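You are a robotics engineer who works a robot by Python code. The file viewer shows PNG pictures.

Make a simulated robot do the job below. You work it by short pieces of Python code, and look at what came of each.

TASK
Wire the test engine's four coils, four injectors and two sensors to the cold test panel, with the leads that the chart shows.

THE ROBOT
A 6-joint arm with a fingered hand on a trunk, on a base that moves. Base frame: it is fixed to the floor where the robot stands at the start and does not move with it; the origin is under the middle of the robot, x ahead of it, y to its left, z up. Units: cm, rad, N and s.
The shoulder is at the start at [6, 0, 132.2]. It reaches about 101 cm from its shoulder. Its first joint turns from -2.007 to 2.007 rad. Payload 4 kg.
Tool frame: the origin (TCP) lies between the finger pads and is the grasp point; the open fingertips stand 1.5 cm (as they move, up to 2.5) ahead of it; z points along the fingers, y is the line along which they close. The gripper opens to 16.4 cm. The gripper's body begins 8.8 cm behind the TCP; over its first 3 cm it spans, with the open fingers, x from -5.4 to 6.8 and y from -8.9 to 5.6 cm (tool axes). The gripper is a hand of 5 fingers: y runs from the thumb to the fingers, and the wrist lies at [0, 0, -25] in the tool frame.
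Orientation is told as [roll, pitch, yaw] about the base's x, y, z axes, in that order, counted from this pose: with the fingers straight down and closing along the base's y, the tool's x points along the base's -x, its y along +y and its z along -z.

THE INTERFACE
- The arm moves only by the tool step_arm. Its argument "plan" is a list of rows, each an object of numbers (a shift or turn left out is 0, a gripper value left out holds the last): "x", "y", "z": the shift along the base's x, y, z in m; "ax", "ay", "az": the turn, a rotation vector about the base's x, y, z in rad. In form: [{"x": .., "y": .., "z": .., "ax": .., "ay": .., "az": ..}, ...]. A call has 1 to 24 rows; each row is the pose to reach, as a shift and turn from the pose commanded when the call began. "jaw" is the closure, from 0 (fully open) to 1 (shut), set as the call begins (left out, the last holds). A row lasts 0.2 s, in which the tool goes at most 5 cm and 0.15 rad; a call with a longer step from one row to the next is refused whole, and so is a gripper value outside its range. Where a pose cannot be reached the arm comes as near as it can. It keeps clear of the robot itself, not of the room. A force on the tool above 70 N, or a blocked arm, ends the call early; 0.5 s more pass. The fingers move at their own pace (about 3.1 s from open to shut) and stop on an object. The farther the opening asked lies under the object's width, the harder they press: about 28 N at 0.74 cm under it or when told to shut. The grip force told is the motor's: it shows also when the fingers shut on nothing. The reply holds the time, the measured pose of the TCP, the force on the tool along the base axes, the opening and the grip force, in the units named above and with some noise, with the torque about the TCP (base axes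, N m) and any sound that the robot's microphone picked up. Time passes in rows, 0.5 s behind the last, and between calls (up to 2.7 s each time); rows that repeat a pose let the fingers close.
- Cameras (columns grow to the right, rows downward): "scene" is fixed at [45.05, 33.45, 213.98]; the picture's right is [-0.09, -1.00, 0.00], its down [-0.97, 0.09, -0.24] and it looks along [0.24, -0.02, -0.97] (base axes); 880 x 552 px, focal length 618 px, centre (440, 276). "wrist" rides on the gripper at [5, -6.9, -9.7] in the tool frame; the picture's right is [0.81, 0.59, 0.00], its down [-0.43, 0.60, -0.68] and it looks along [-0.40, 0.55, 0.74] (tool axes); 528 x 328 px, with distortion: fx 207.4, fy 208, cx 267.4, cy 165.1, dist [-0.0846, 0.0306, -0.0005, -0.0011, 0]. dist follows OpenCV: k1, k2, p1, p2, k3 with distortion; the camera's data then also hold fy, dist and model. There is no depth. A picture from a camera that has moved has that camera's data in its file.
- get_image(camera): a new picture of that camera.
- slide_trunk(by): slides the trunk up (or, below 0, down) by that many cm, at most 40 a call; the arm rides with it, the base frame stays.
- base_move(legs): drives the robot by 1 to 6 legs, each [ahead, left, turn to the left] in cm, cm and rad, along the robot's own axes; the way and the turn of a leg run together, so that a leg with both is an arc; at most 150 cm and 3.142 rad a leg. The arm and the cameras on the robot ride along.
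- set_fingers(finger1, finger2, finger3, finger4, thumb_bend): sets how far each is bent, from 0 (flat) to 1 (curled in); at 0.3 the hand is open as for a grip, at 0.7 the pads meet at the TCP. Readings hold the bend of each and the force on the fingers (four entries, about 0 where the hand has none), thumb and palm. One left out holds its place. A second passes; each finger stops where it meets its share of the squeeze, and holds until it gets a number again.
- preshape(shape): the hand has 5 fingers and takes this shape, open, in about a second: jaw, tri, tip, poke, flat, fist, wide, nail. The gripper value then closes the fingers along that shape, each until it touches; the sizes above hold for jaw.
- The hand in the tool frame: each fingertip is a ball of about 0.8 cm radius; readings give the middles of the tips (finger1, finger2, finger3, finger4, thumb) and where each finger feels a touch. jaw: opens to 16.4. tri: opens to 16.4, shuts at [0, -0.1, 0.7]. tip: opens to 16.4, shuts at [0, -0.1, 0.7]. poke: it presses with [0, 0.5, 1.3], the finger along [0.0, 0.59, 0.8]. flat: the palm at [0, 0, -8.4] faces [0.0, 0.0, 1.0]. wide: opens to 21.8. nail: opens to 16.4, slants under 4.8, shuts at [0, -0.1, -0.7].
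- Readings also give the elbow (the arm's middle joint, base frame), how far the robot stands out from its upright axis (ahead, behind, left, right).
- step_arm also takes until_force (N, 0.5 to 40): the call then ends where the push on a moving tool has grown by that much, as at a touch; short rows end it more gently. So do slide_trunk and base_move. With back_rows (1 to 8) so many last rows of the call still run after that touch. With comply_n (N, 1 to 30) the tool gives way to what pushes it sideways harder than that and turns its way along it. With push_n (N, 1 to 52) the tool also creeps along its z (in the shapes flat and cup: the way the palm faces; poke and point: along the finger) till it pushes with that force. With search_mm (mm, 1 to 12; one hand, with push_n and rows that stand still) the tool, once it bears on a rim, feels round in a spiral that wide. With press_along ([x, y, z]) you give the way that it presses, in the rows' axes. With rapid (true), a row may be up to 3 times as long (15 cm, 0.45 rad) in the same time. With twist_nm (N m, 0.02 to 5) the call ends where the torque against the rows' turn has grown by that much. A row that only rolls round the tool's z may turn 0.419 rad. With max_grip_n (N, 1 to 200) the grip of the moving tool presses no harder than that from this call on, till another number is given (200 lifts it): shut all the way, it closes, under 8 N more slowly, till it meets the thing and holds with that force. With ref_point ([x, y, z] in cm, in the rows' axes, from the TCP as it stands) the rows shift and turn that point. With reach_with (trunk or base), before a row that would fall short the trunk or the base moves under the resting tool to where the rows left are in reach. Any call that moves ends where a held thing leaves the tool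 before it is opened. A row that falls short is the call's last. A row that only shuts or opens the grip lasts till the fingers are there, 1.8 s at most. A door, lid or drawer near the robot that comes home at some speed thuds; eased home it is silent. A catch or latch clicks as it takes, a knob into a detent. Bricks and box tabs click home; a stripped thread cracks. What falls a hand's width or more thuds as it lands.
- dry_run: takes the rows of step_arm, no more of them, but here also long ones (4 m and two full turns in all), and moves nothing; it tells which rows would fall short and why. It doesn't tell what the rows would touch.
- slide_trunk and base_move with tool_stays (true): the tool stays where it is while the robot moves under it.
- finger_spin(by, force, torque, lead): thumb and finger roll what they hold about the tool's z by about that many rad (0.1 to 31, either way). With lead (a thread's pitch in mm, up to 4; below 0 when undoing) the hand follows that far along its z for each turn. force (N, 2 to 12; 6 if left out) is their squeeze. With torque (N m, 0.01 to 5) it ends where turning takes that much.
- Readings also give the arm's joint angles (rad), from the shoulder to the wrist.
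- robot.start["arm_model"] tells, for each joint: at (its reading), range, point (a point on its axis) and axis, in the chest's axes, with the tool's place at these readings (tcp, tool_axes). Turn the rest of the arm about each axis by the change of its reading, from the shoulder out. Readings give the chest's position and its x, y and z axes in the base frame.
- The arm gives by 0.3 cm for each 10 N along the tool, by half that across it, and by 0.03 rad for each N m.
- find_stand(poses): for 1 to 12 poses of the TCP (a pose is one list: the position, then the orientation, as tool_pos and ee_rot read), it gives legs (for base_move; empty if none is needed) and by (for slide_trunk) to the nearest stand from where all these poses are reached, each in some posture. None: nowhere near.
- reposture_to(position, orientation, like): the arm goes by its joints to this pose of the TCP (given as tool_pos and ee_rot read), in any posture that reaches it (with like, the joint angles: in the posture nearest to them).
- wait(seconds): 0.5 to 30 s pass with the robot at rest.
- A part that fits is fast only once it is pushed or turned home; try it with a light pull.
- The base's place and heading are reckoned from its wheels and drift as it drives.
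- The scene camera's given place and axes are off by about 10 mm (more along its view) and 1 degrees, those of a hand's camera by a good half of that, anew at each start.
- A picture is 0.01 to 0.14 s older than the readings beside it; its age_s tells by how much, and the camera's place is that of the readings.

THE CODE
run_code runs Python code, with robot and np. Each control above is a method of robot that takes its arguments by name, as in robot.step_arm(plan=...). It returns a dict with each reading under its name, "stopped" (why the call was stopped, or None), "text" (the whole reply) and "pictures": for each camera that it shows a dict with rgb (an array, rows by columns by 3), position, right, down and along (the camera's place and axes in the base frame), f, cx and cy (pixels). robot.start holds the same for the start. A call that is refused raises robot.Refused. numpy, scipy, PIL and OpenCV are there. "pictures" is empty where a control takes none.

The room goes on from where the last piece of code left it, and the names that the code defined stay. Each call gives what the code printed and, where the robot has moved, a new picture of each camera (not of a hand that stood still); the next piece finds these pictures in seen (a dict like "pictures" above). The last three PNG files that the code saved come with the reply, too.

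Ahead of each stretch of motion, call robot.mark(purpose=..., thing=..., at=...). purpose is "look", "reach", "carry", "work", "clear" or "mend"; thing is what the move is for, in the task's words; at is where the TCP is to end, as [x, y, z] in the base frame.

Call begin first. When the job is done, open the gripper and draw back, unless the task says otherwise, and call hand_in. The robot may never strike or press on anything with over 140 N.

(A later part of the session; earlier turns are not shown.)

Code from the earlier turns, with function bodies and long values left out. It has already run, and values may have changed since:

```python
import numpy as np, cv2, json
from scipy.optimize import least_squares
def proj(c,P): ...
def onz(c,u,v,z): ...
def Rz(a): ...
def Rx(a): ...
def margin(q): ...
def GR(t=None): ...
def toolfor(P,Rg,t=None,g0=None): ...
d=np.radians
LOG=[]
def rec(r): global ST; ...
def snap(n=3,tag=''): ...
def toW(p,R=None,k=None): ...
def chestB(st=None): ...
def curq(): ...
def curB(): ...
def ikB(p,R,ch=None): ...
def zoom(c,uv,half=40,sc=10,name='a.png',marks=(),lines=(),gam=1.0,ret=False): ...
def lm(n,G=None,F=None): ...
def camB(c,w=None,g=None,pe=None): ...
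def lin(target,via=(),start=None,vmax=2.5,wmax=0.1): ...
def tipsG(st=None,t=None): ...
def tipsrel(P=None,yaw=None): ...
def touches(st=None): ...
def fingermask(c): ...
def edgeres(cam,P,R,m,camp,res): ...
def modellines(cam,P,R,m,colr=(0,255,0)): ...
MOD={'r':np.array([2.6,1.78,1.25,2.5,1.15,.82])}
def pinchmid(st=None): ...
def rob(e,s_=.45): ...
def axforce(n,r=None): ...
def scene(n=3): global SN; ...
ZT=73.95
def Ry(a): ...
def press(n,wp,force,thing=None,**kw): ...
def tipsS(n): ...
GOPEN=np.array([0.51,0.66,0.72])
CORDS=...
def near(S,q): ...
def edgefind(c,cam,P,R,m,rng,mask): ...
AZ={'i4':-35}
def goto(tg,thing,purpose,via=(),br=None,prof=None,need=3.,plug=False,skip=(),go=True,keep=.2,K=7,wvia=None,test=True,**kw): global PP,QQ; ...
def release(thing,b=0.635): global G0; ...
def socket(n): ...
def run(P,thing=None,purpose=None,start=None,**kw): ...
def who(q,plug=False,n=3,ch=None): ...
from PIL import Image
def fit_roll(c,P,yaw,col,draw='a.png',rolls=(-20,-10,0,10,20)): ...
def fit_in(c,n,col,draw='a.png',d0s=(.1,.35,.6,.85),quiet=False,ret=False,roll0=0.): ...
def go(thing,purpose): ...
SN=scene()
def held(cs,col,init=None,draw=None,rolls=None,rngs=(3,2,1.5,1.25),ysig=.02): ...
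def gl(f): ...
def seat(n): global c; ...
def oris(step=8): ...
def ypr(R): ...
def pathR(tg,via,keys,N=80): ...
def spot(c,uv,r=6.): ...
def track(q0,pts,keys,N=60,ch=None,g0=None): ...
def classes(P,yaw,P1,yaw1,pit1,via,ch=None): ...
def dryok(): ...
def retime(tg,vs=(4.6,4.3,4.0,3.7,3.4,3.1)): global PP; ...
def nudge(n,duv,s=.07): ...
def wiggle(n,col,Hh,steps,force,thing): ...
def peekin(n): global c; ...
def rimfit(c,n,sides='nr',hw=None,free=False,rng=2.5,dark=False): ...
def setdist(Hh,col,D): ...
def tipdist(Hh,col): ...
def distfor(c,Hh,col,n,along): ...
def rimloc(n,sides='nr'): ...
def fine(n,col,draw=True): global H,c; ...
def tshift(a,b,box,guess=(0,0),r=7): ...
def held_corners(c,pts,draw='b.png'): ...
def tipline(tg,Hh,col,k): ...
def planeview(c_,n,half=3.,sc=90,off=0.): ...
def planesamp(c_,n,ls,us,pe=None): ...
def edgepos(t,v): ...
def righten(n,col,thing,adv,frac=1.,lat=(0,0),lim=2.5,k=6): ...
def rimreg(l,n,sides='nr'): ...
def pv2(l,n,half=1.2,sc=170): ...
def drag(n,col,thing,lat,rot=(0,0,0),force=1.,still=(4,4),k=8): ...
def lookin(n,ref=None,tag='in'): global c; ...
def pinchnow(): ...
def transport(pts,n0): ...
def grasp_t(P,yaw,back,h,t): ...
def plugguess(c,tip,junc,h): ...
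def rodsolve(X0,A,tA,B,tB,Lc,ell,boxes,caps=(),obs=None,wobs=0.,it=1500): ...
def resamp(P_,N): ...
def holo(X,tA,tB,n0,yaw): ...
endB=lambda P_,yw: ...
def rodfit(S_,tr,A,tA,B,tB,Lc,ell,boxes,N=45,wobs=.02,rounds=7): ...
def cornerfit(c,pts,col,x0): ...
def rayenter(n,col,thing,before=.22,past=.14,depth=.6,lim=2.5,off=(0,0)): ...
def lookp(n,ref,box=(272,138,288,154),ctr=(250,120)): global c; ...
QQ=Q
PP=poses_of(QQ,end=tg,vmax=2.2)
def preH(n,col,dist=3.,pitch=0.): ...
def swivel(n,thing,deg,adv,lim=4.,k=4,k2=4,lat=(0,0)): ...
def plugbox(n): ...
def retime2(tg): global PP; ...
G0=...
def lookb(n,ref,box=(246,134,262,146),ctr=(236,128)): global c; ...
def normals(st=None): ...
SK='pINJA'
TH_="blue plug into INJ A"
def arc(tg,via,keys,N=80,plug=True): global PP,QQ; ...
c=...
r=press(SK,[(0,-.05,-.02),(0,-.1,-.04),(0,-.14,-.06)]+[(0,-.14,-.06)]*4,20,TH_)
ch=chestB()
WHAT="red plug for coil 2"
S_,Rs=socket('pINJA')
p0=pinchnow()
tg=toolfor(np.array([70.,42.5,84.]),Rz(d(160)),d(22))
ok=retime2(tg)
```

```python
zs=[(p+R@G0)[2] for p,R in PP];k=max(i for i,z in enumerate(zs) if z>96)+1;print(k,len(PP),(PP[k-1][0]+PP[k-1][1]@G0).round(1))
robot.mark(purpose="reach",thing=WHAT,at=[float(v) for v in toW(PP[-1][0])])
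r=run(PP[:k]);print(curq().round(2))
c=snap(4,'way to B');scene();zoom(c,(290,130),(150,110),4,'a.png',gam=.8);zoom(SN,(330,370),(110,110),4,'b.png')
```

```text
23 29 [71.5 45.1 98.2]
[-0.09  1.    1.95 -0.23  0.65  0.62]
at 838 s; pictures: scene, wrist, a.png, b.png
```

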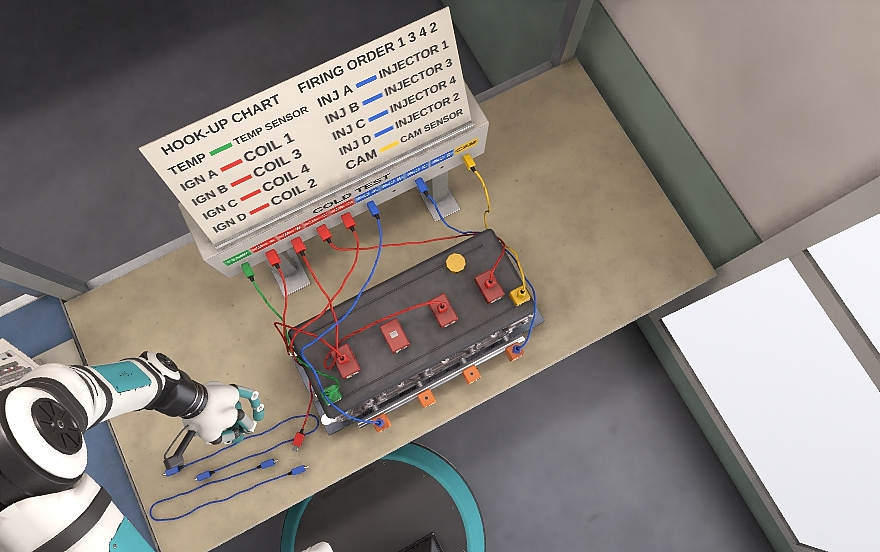

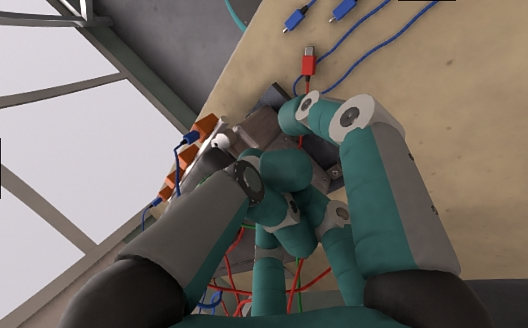

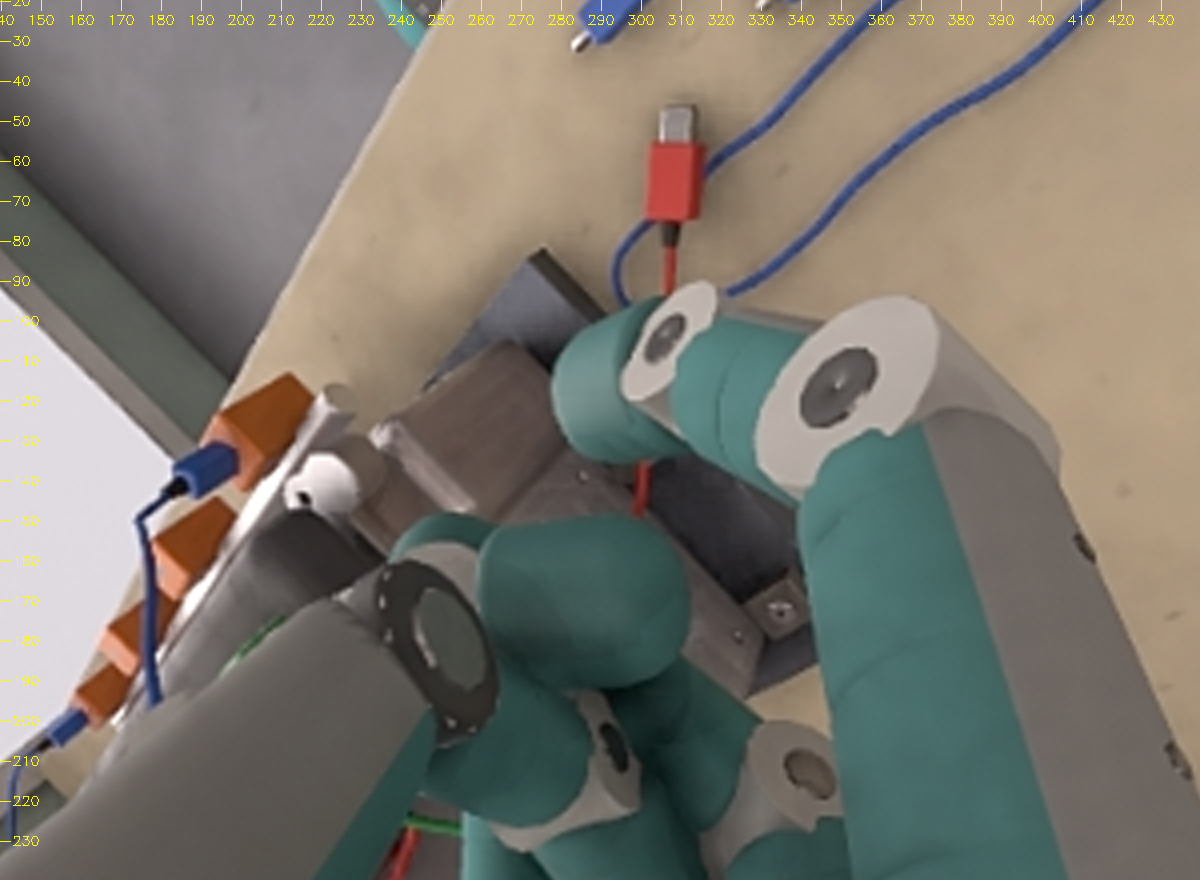

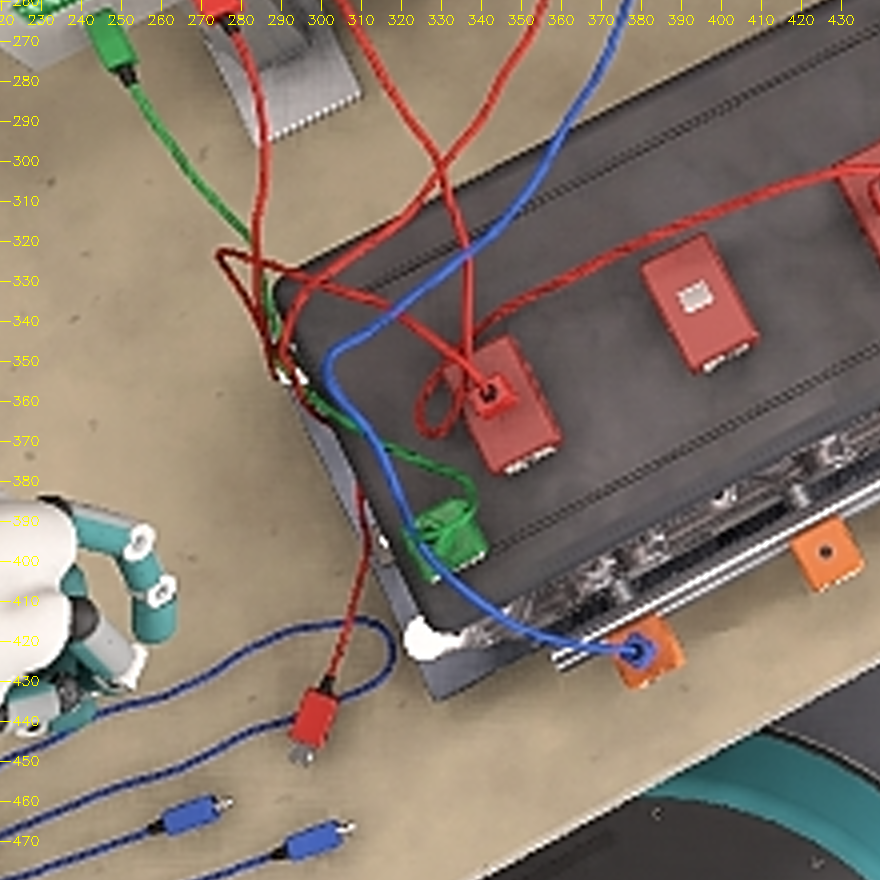

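```python
CORDS['I1']=np.array([lm('i1')+[0,0,2.8],lm('i1')+[.3,.5,6]]+[onz(SN,u,v,z) for u,v,z in [(350,417,94),(327,400,97),(318,378,98),(302,350,99),(320,335,101),(345,315,102),(370,275,103),(378,220,104.5)]])
print(CORDS['I1'].round(0).tolist())
tg=toolfor(np.array([68.8,42.3,81.]),Rz(d(152)),d(22));print(who(near(ikB(*tg),curq()),n=4))
goto(tg,WHAT,"reach",via=[np.array([70,44,89.])],test=False)
if go(WHAT,"reach"):
    c=snap(6,'look B');P_,Y_,R_=fit_roll(c,np.array([66.6,42.7,74.9]),d(134),'r',draw='a.png');zoom(c,(280,110),(100,75),6,'b.png',gam=.8)
```

```text
[[61.0, 24.0, 88.0], [61.0, 25.0, 91.0], [64.0, 28.0, 94.0], [69.0, 30.0, 97.0], [73.0, 30.0, 98.0], [79.0, 30.0, 99.0], [80.0, 26.0, 101.0], [81.0, 20.0, 102.0], [85.0, 12.0, 103.0], [94.0, 6.0, 104.0]]
[(2.6, 'engine', 20), (4.1, 'temp', 20), (4.7, 'G', 19), (5.2, 'I1', 26)]
min clear 2.64 at 80 (sphere 20), margin 0.61, min|j6| 0.38, rows 7
[71, 45, 99]:9.8 [71, 45, 96]:8.3 [71, 45, 94]:6.6 [70, 44, 92]:5.4 [70, 44, 90]:4.7 [70, 44, 87]:4.2 [70, 43, 85]:3.7 [69, 43, 83]:3.0 [69, 42, 81]:2.6
[-0.09  1.    1.95 -0.23  0.65  0.62] -> [0.19 1.44 1.7  0.32 0.38 0.62] turn [0.84, 0.83]
at [0.18 1.44 1.71 0.34 0.37 0.6 ] off [ 0.05  0.24 -0.02] fingers 0.1 0.0 []
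fit [66.61 42.46] yaw,roll [129.2  -5.2] score 66
at 841 s; pictures: scene, wrist, a.png, b.png
```

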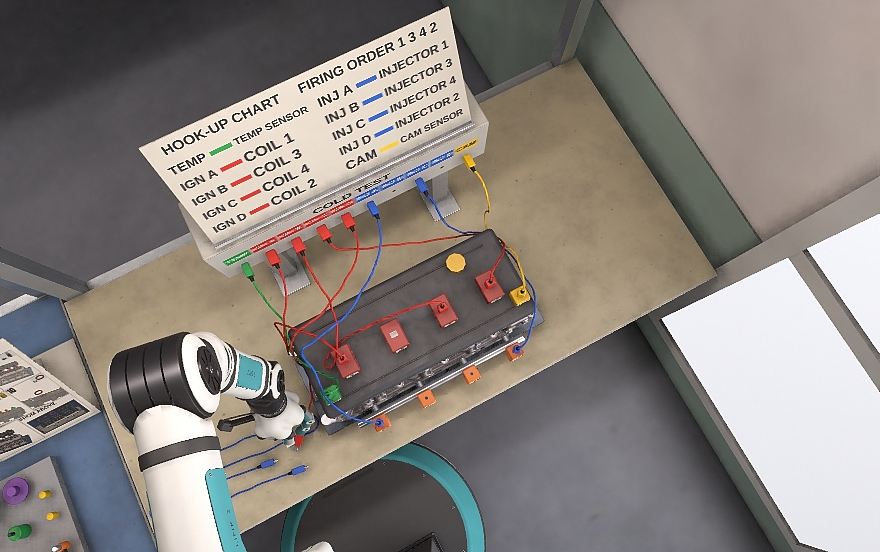

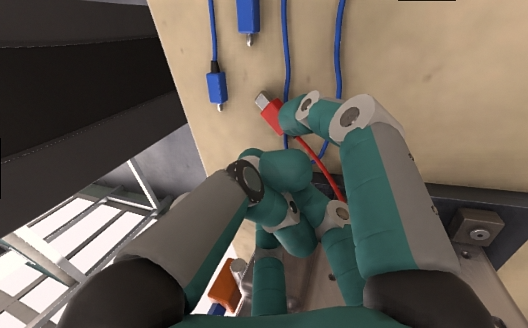

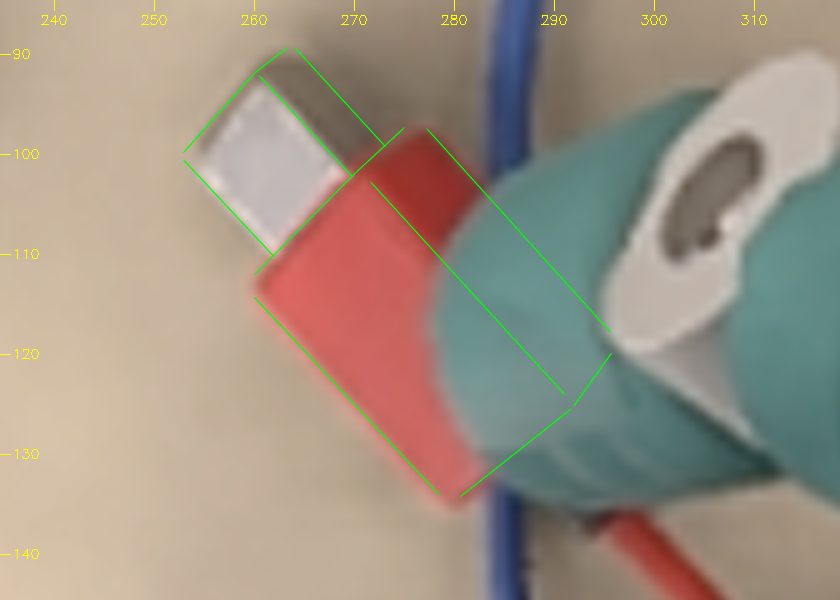

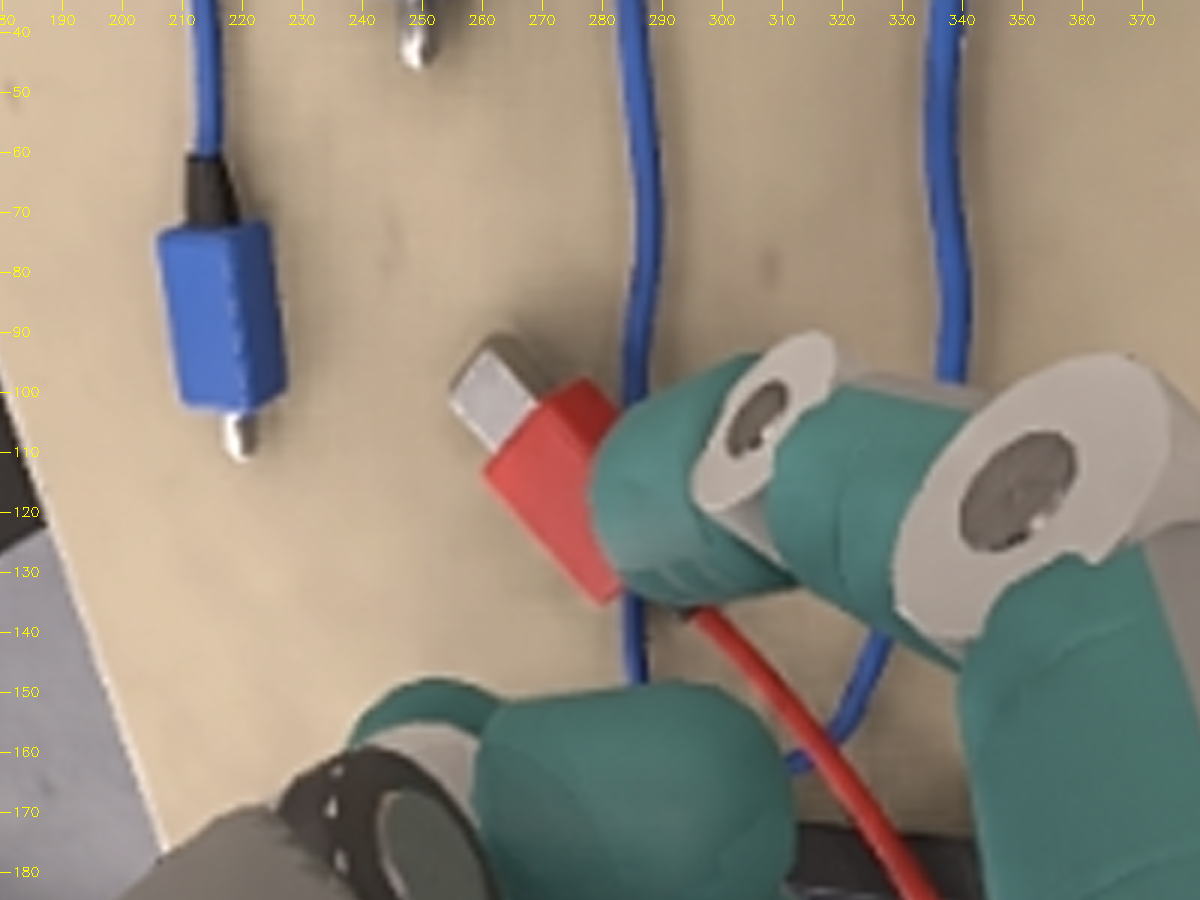

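```python
def fit6(cs,P,yaw,col,pit=0.,roll=0.,draw='a.png'):
    cams=[camB(l) for l in cs];m=MOD[col];mks=[fingermask(l) for l in cs];x=np.array([*P,roll,pit,yaw],float);x0=x.copy()
    PRx=lambda x:(x[:3],Rz(x[5])@Ry(x[4])@Rx(x[3]))
    for rng in(3.,2.,1.5,1.25):
        F=[edgefind(l,k,*PRx(x),m,rng,mk) for l,k,mk in zip(cs,cams,mks)]
        x=least_squares(lambda x:np.r_[np.concatenate([rob(edgeres(k,*PRx(x),m,*f)) for k,f in zip(cams,F)]),(x[2]-x0[2])/.4,x[3:5]/.4],x).x
    print('centre',x[:2].round(2),'height %.2f'%(x[2]-ZT),'roll,pitch,yaw',np.degrees(x[3:]).round(1))
    if draw: Image.fromarray(np.hstack([zoom(l,proj(k,x[:3]),(28,28),10,None,gam=.7,ret=True,lines=modellines(k,*PRx(x),m)) for l,k in zip(cs,cams)])).save(draw)
    return x
xB=fit6([LOG[-2],LOG[-1]],[66.6,42.5,ZT+1.0],d(131),'r',pit=d(5),roll=d(-4))
ch=chestB()
for dy in (0,10,15,20):
  for t in (20,24,28):
    p,R=grasp_t(xB[:3],xB[5]+d(dy),1.0,1.45,d(t));q=near(ikB(p,R),curq());print(dy,t,q.round(2),[w for w in who(q,n=5) if w[1] not in('C2',)][:4])
```

```text
centre [66.69 42.41] height 0.93 roll,pitch,yaw [ -5.    8.4 133.3]
0 20 [0.27 1.59 1.62 0.7  0.29 0.49] [(0.4, 'table', 0), (1.0, 'I1', 26), (1.2, 'tplug', 26), (1.3, 'engine', 25)]
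0 24 [0.29 1.61 1.56 0.58 0.39 0.58] [(-0.4, 'I1', 26), (0.4, 'engine', 25), (0.4, 'table', 0), (0.6, 'temp', 26)]
0 28 [0.31 1.64 1.5  0.52 0.49 0.63] [(-1.8, 'I1', 26), (-0.8, 'G', 26), (-0.5, 'engine', 25), (0.3, 'temp', 26)]
10 20 [0.23 1.59 1.6  0.5  0.3  0.55] [(0.4, 'table', 0), (1.3, 'plate', 5), (2.0, 'engine', 20), (2.1, 'I1', 26)]
10 24 [0.25 1.61 1.54 0.42 0.41 0.61] [(0.4, 'table', 0), (0.9, 'I1', 26), (1.2, 'plate', 5), (1.4, 'G', 26)]
10 28 [0.26 1.64 1.47 0.37 0.51 0.65] [(-0.2, 'I1', 26), (0.2, 'G', 26), (0.3, 'engine', 26), (0.4, 'table', 0)]
15 20 [0.21 1.59 1.59 0.41 0.3  0.57] [(0.4, 'table', 0), (1.3, 'plate', 5), (2.2, 'engine', 20), (2.7, 'I1', 26)]
15 24 [0.22 1.62 1.53 0.35 0.41 0.62] [(0.4, 'table', 0), (1.2, 'plate', 5), (1.6, 'I1', 26), (1.8, 'engine', 20)]
15 28 [0.24 1.64 1.46 0.31 0.52 0.65] [(0.4, 'table', 0), (0.6, 'I1', 26), (0.8, 'engine', 26), (1.0, 'G', 26)]
20 20 [0.19 1.59 1.59 0.33 0.31 0.59] [(0.4, 'table', 0), (1.3, 'plate', 5), (2.5, 'engine', 20), (3.3, 'I1', 26)]
20 24 [0.2  1.62 1.52 0.28 0.42 0.63] [(0.4, 'table', 0), (1.2, 'plate', 5), (2.1, 'engine', 20), (2.4, 'I1', 26)]
20 28 [0.21 1.64 1.45 0.25 0.53 0.65] [(0.4, 'table', 0), (1.1, 'plate', 5), (1.5, 'engine', 26), (1.6, 'I1', 26)]
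at 841 s; pictures: a.png
```

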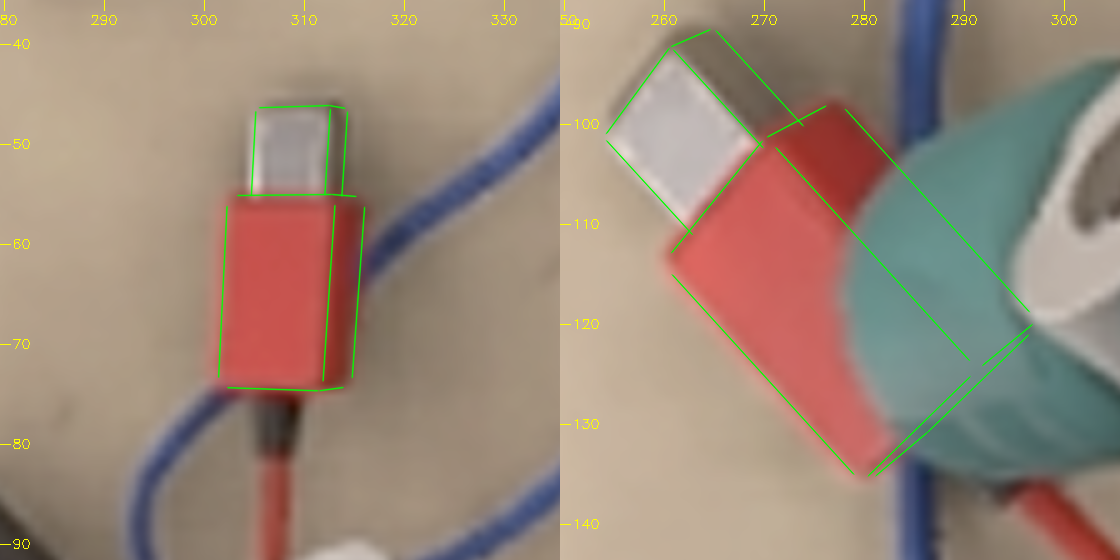

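```python
PLUG,PYAW=xB[:3].copy(),xB[5]+d(7)
def astride_t(thing,t,back=1.0,h=1.45,lat=0.,lim=2.5):
    Pc=PLUG+Rz(PYAW)@[0,lat,0];tg=grasp_t(Pc,PYAW,back,h,t);p1,R1=tg
    P=lin(tg,via=[p1+Rz(PYAW)@[-0.3,0,1.6]],vmax=1.5);print('path clear',[round(min(w[0] for w in who(near(ikB(*p),curq()),n=4) if w[1] not in('table','C2')),1) for p in P])
    r=run(P,thing,"reach");q=tipsrel();print(ST['finger forces'],axforce('c2').round(1));return q
q=astride_t(WHAT,d(21),back=1.05,h=1.5,lat=-.12)
c=snap(3,'astride B');zoom(c,(264,130),(60,45),8,'b.png',gam=.8)
```

```text
path clear [2.5, 2.0, 1.7, 1.6, 1.4]
tips f1,f3 (fwd,left,above table) [[-1.15, -2.41, 1.55], [-1.14, 2.19, 1.58]]
[0.0, 0.0, 0.0, 0.0, 0.0, 0.1] [ 0.2 -0.   0.3]
at 842 s; pictures: scene, wrist, b.png
```

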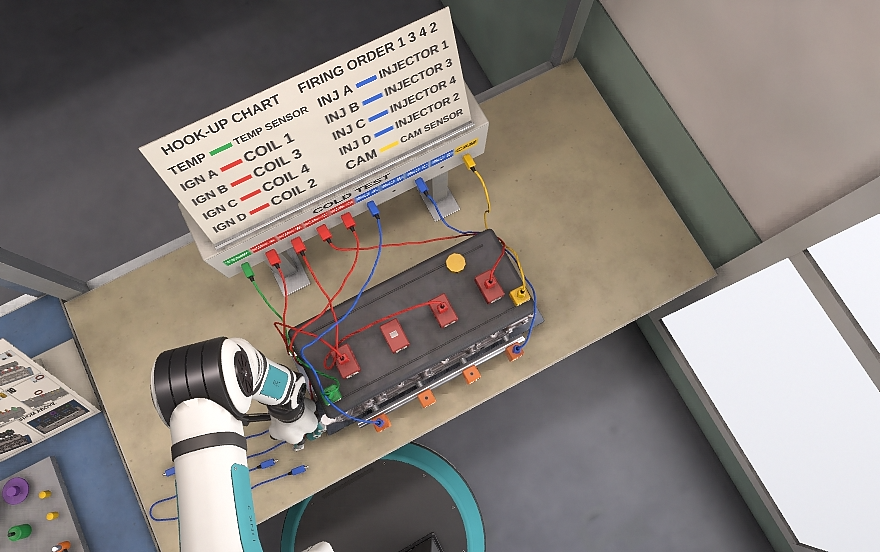

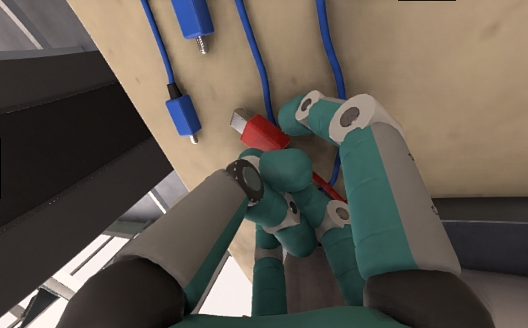

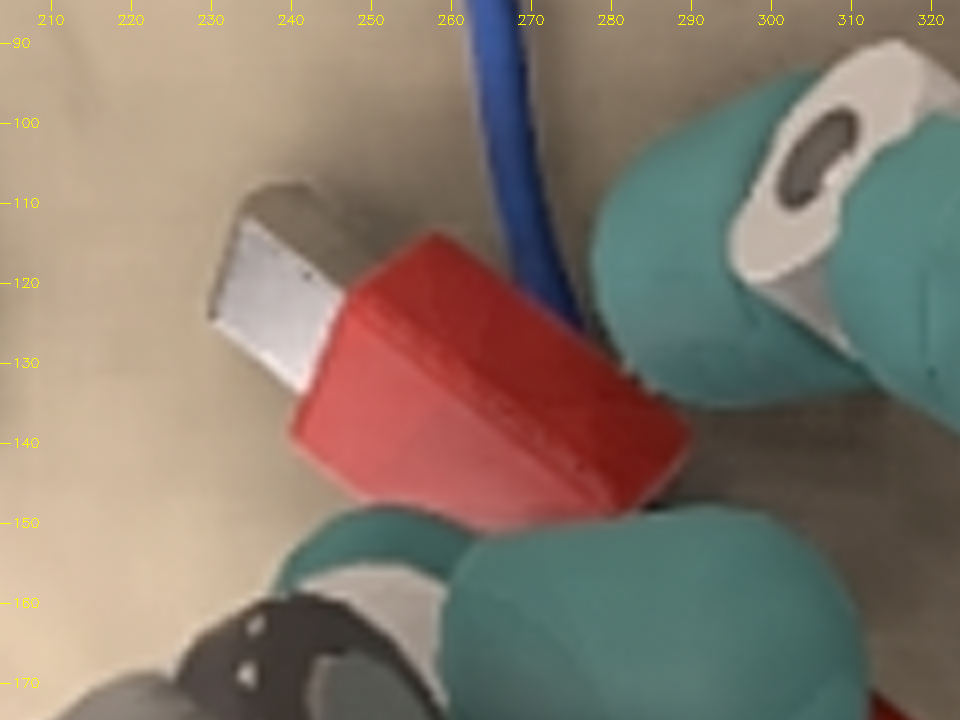

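```python
r=rec(robot.set_fingers(finger1=.70,finger3=.70));print('bend',r['bend'][0:3:2],'fingers',r['finger forces'][:4]);tipsrel();print(normals())
c=snap(4,'held '+WHAT);G0=np.array(tipsG()[0]);mid=pinchmid(c['st']);Rp=GR()@Ry(d(-8))@Rz(d(-4))
H=held(c,'r',(mid+Rp@[.7,0,-.45],Rp),draw='a.png',ysig=.1)
```

```text
bend [0.64, 0.64] fingers [6.4, 0.0, 4.8, 0.1]
tips f1,f3 (fwd,left,above table) [[-0.72, -1.6, 1.31], [-0.72, 1.46, 1.35]]
([[0.05, 0.48, -0.12], [0.08, -0.66, -0.04]], np.float64(3.06))
held: centre [ 0.68  0.2  -0.51] roll,pitch,yaw [-3.8 -8.  -0.4] tip [ 3.26  0.18 -0.14] score 16
at 843 s; pictures: scene, wrist, a.png
```

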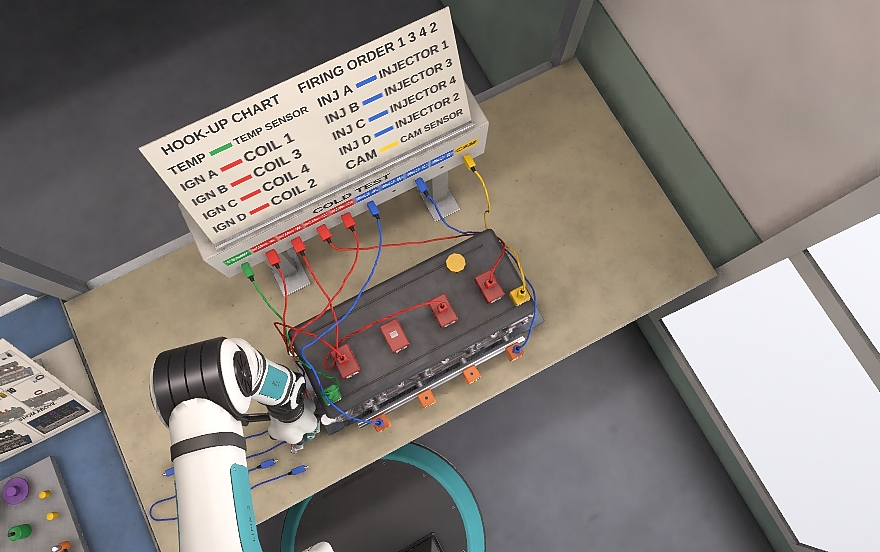

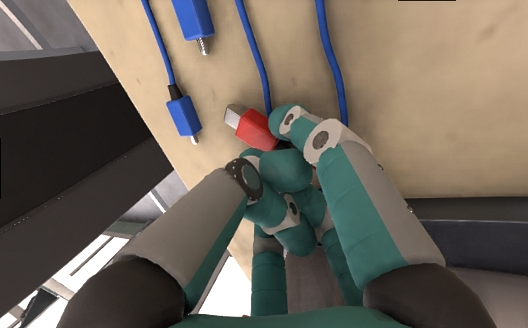

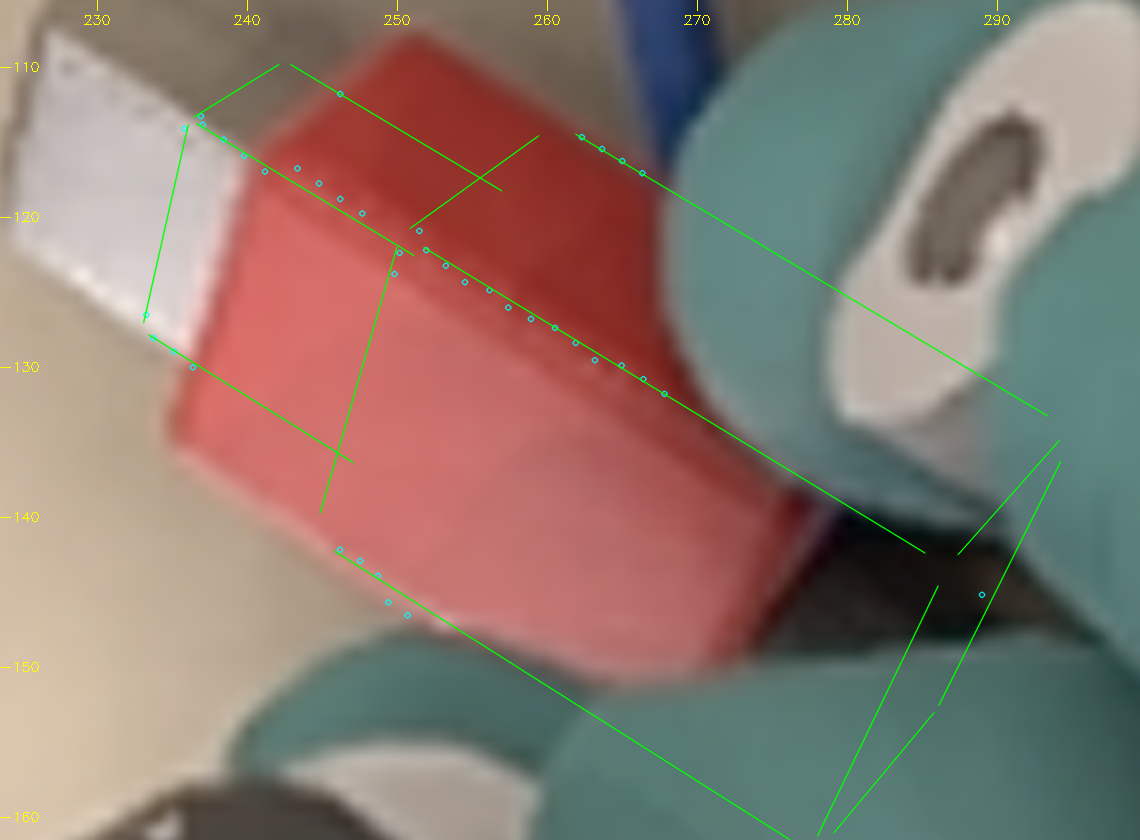

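```python
H=held(c,'r',(mid+Rp@[1.45,0,-.45],Rp),draw='a.png',ysig=.1)
t_=touches(ST);print([((np.array(t_[k])-H[0])@H[1]).round(2) for k in(0,2)],[((np.array(ST['fingertips'][k])-H[0])@H[1]).round(2) for k in(0,2)])
xx=fit6([c],xB[:3]+Rz(PYAW)@[.6,0,0],PYAW,'r',pit=d(8),roll=d(-4),draw='b.png')
print(((xx[:3]-xB[:3])@Rz(PYAW)).round(2))
```

```text
held: centre [ 1.49  0.2  -0.4 ] roll,pitch,yaw [-3.9 -9.6 -2.9] tip [4.06 0.07 0.03] score 59
[array([-1.34, -1.31,  0.45]), array([-1.39,  0.6 ,  0.69])] [array([-1.35, -1.8 ,  0.55]), array([-1.5 ,  1.25,  0.79])]
centre [66.3  42.85] height 0.79 roll,pitch,yaw [-10.3   5.8 134.8]
[ 0.58 -0.09 -0.14]
at 843 s; pictures: a.png, b.png
```

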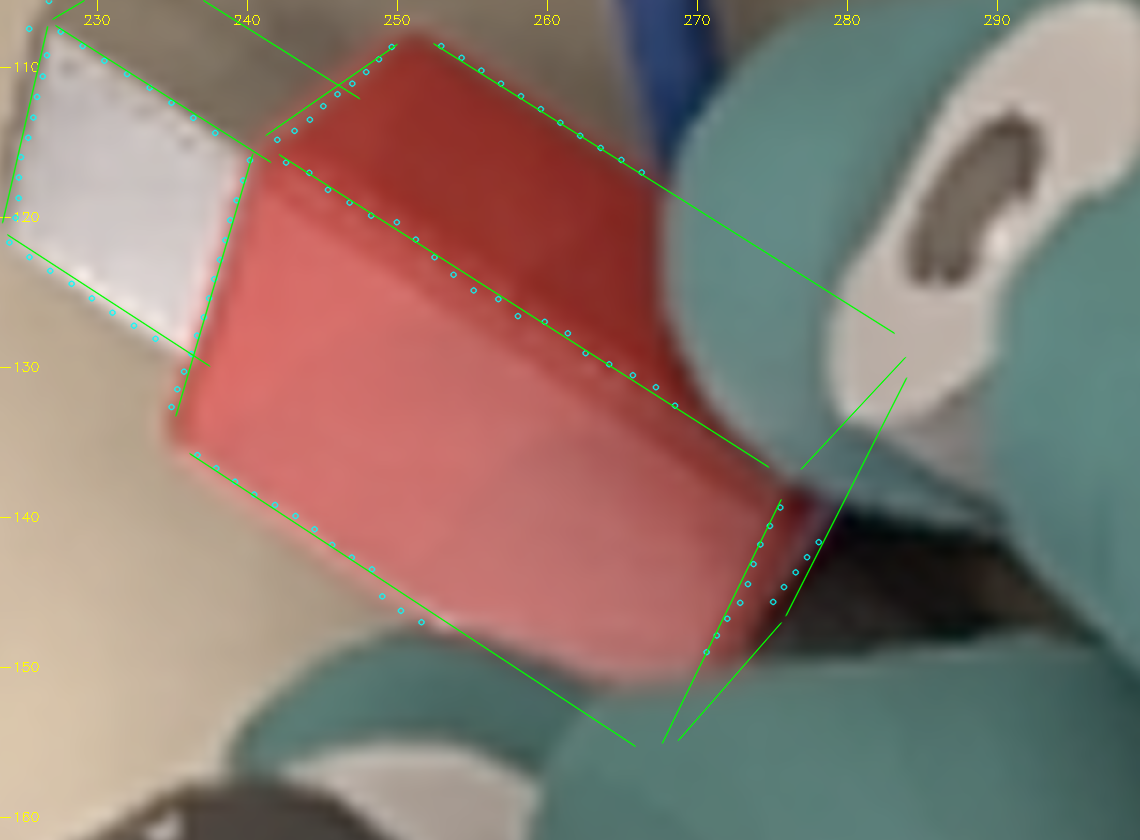

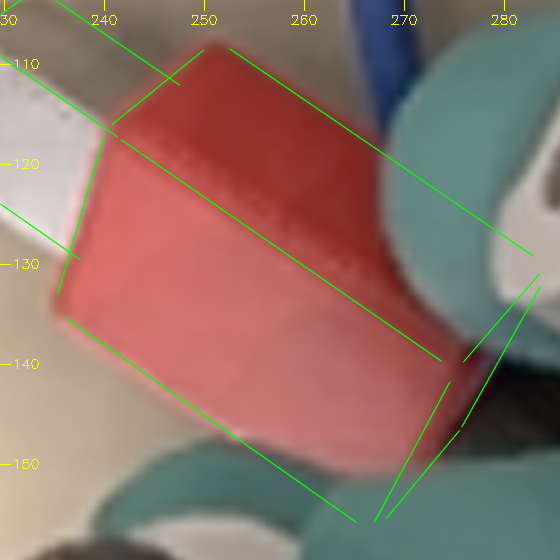

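```python
robot.mark(purpose="mend",thing=WHAT,at=[float(v) for v in ST['tool_pos']])
r=rec(robot.set_fingers(finger1=.62,finger3=.62));G0=GOPEN.copy();print(r['bend'],r['finger forces'])
c=snap(4,'reopened B');xB=fit6([c],xx[:3],xx[5],'r',pit=d(6),roll=d(-6),draw='a.png')
PLUG,PYAW=xB[:3].copy(),xB[5]+d(4);tipsrel()
for t in (21,25,28):
    p,R=grasp_t(PLUG,PYAW,.65,1.35,d(t));q=near(ikB(p,R),curq());print(t,[w for w in who(q,n=5) if w[1] not in('C2',)][:4])
```

```text
[0.62, 0.82, 0.61, 0.89, 1.0] [0.1, 0.0, 0.0, 0.0, 0.0, 0.1]
centre [66.2  43.03] height 0.85 roll,pitch,yaw [ -0.5  10.3 134. ]
tips f1,f3 (fwd,left,above table) [[-1.71, -2.08, 1.29], [-2.01, 2.45, 1.39]]
21 [(0.5, 'table', 4), (2.0, 'I1', 26), (2.2, 'plate', 5), (2.2, 'temp', 26)]
25 [(0.5, 'table', 4), (0.7, 'I1', 26), (1.3, 'engine', 26), (1.4, 'G', 26)]
28 [(-0.2, 'I1', 26), (0.3, 'G', 26), (0.4, 'engine', 26), (0.5, 'table', 4)]
at 845 s; pictures: scene, wrist, a.png
```

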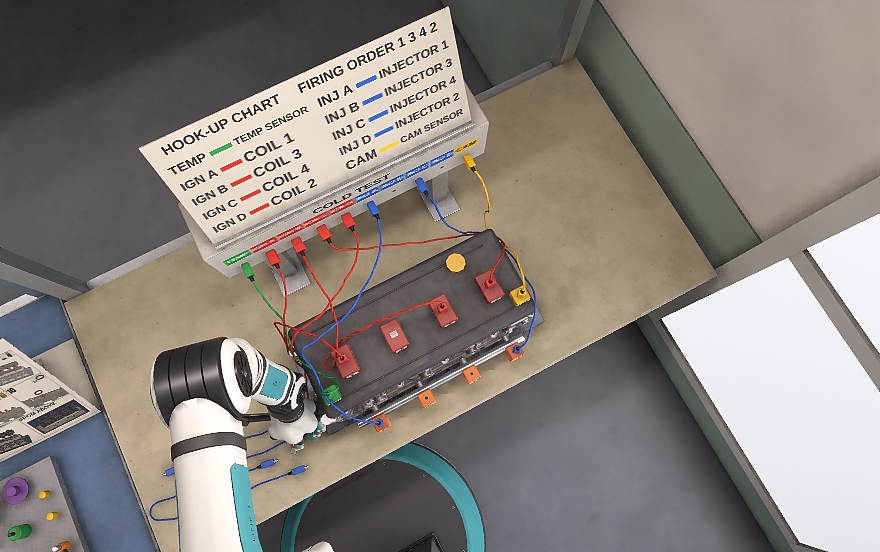

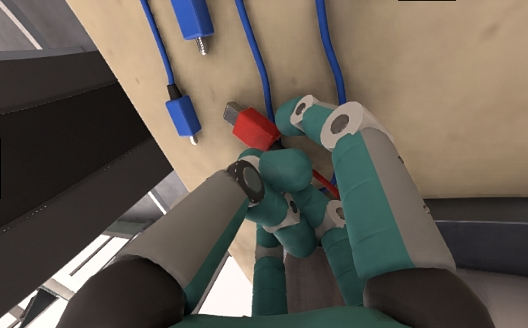

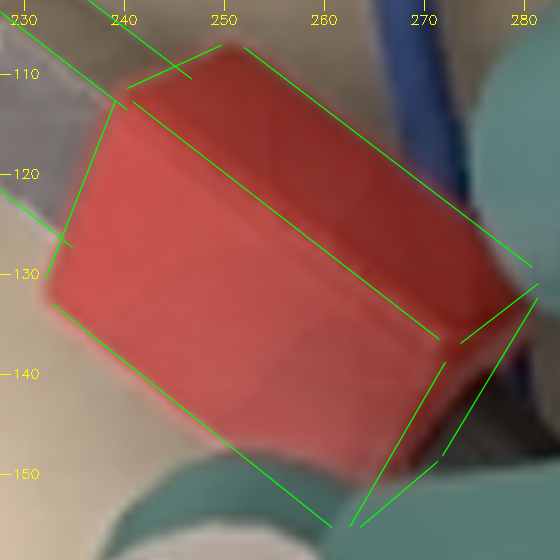

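```python
tg=grasp_t(PLUG,PYAW,.75,1.35,d(22));r=run(lin(tg,vmax=.7),WHAT,"mend");q=tipsrel();print(ST['finger forces'])
if max(ST['finger forces'][0],ST['finger forces'][2])<.35 and q[:,2].max()<1.55 and abs(q[:,0].mean()+.75)<.3:
    r=rec(robot.set_fingers(finger1=.70,finger3=.70));print('bend',r['bend'][0:3:2],'fingers',r['finger forces'][:4]);tipsrel();print(normals())
    c=snap(4,'held '+WHAT);G0=np.array(tipsG()[0]);mid=pinchmid(c['st']);Rp=GR()@Ry(d(-6))@Rz(d(-2))
    Hs=[held(c,'r',(mid+Rp@[a,0,-.45],Rp),draw=n,ysig=.1) for a,n in((.45,'a.png'),(.9,'b.png'))]
```

```text
tips f1,f3 (fwd,left,above table) [[-0.96, -2.46, 1.59], [-0.94, 2.01, 1.51]]
[0.0, 0.0, 0.0, 0.1, 0.1, 0.1]
at 846 s; pictures: scene, wrist
```

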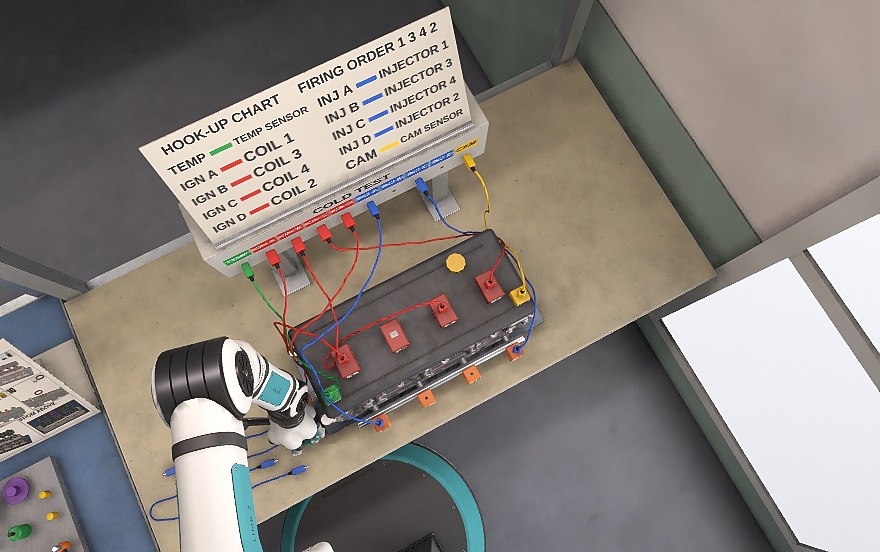

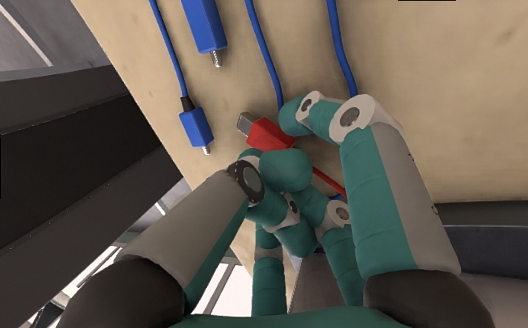

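```python
p,R=curB();r=run([(p+Rz(PYAW)@[.28,.2,-.22],R)],WHAT,"mend");q=tipsrel();print(ST['finger forces'])
if max(ST['finger forces'][0],ST['finger forces'][2])<.35 and q[:,2].max()<1.52 and abs(q[:,0].mean()+.7)<.3:
    r=rec(robot.set_fingers(finger1=.70,finger3=.70));print('bend',r['bend'][0:3:2],'fingers',r['finger forces'][:4]);tipsrel();print(normals())
    c=snap(4,'held '+WHAT);G0=np.array(tipsG()[0]);mid=pinchmid(c['st']);Rp=GR()@Ry(d(-6))@Rz(d(-2))
    Hs=[held(c,'r',(mid+Rp@[a,0,-.45],Rp),draw=n,ysig=.1) for a,n in((.45,'a.png'),(.9,'b.png'))]
```

```text
tips f1,f3 (fwd,left,above table) [[-0.63, -2.26, 1.33], [-0.6, 2.21, 1.24]]
[0.1, 0.0, 0.1, 0.0, 0.1, 0.0]
bend [0.64, 0.64] fingers [4.7, 0.0, 5.3, 0.0]
tips f1,f3 (fwd,left,above table) [[-0.21, -1.41, 1.25], [-0.25, 1.56, 1.2]]
([[-0.06, 0.57, -0.02], [0.03, -0.39, 0.07]], np.float64(2.98))
held: centre [ 0.46  0.2  -0.34] roll,pitch,yaw [ 1.6 -6.7 -1.2] tip [ 3.04  0.14 -0.04] score 48
held: centre [ 0.84  0.2  -0.37] roll,pitch,yaw [-1.   4.8  6.3] tip [ 3.41  0.48 -0.58] score 38
at 847 s; pictures: scene, wrist, a.png, b.png
```

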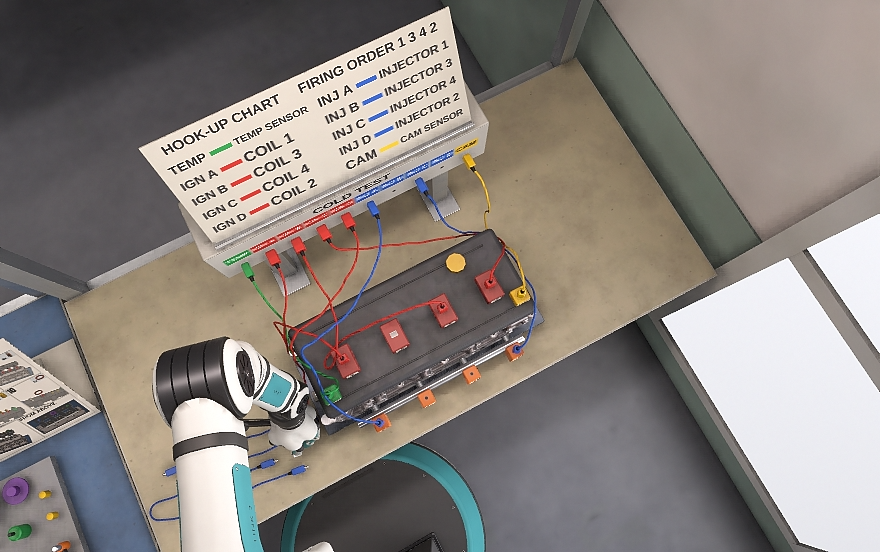

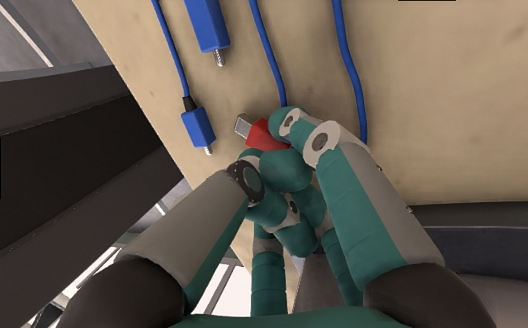

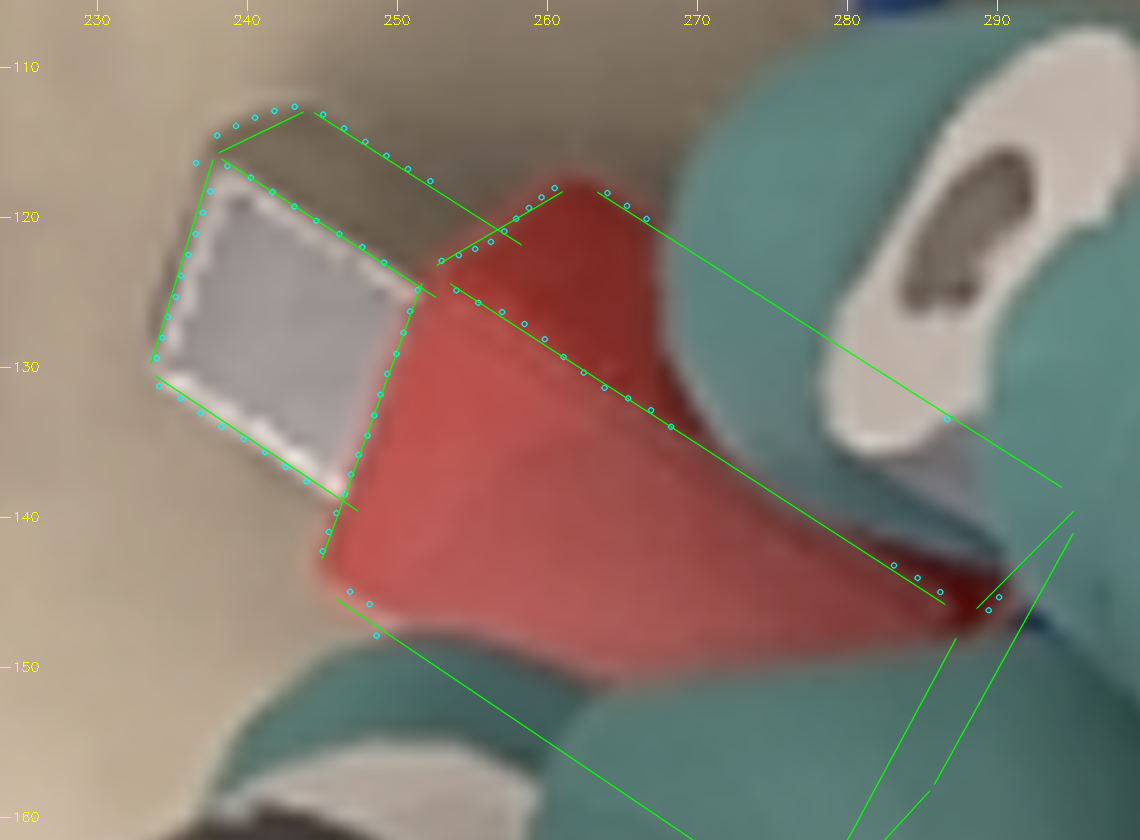

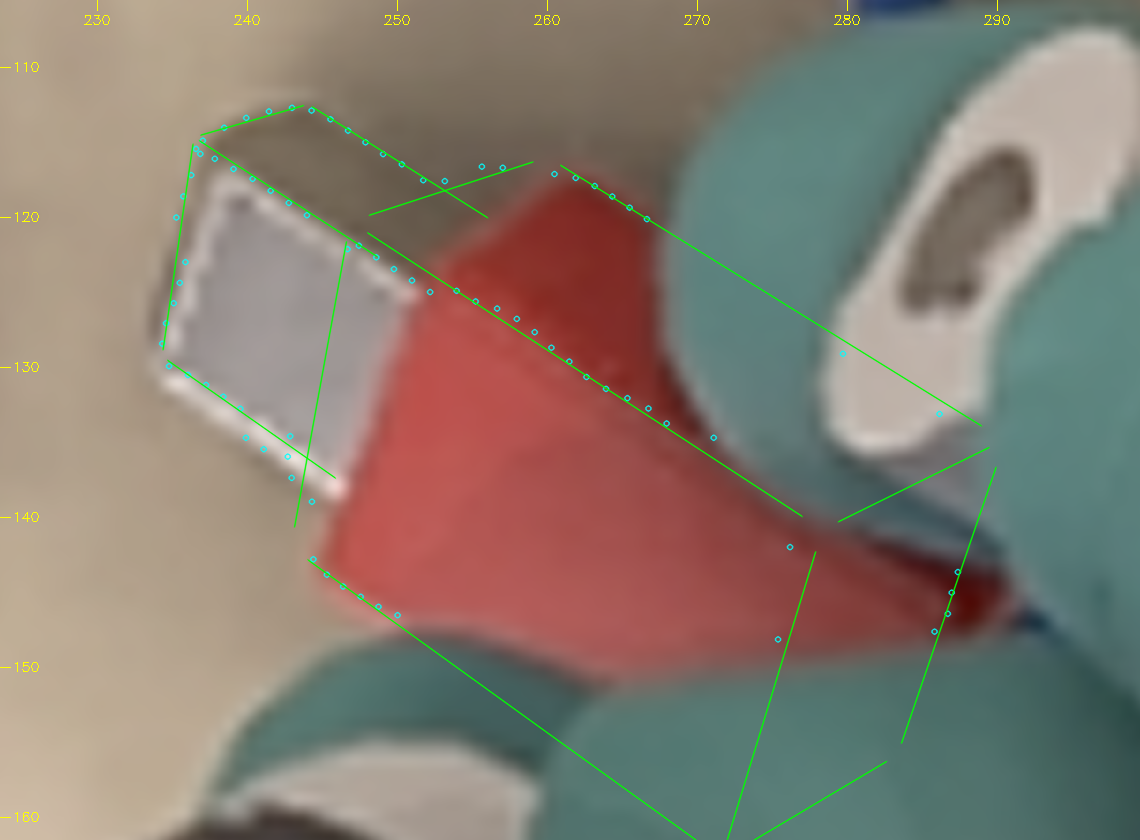

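```python
H=Hs[0];SK='c2';TH_="red plug into coil 2";AZ['c2']=0;S_,Rs=socket(SK);p0=pinchnow();tg=preH(SK,'r',3.);print([q.round(2) for q in ikB(*tg)])
C2old=CORDS.pop('C2')
goto(tg,TH_,"carry",via=[p0+[-1,1.5,5],np.array([67,48,92.]),np.array([74,42,112.]),np.array([77,25,117.]),S_+[0,1,12]],br=1,plug=True,test=False,prof=[(.12,.01),(.45,.25),(.85,.95)])
ok=retime2(tg);print(QQ[::10].round(2))
```

```text
[array([ 1.19,  1.15,  2.08,  2.  ,  1.08, -2.63]), array([ 1.19,  1.15,  2.08, -1.14, -1.08,  0.51])]
min clear 0.07 at 0 (sphere 27), margin 0.14, min|j6| 0.00, rows 19
[66, 43, 75]:0.1 [67, 45, 83]:3.8 [68, 48, 92]:7.9 [72, 46, 101]:11.6 [79, 41, 106]:9.7 [83, 32, 110]:6.2 [81, 21, 113]:6.7 [76, 15, 109]:3.8 [74, 14, 102]:2.2
[0.25 1.59 1.63 0.68 0.3  0.44] -> [ 1.19  1.15  2.08 -1.14 -1.08  0.51] turn [1.7, 1.58]
0.9 20 min|j6| at rows 0.004 every row is in reach
[[ 0.25  1.59  1.63  0.68  0.3   0.44]
 [ 0.06  1.33  1.94  0.68  0.11  0.55]
 [-0.13  1.06  2.21  0.68 -0.07  0.64]
 [-0.14  0.8   2.39  0.67 -0.25  0.6 ]
 [-0.05  0.68  2.42  0.62 -0.4   0.48]
 [ 0.22  0.64  2.42  0.25 -0.52  0.5 ]
 [ 0.63  0.64  2.42 -0.34 -0.69  0.58]
 [ 0.99  0.83  2.32 -0.82 -0.88  0.58]
 [ 1.19  1.15  2.08 -1.14 -1.08  0.51]]
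at 847 s; pictures: scene, wrist
```

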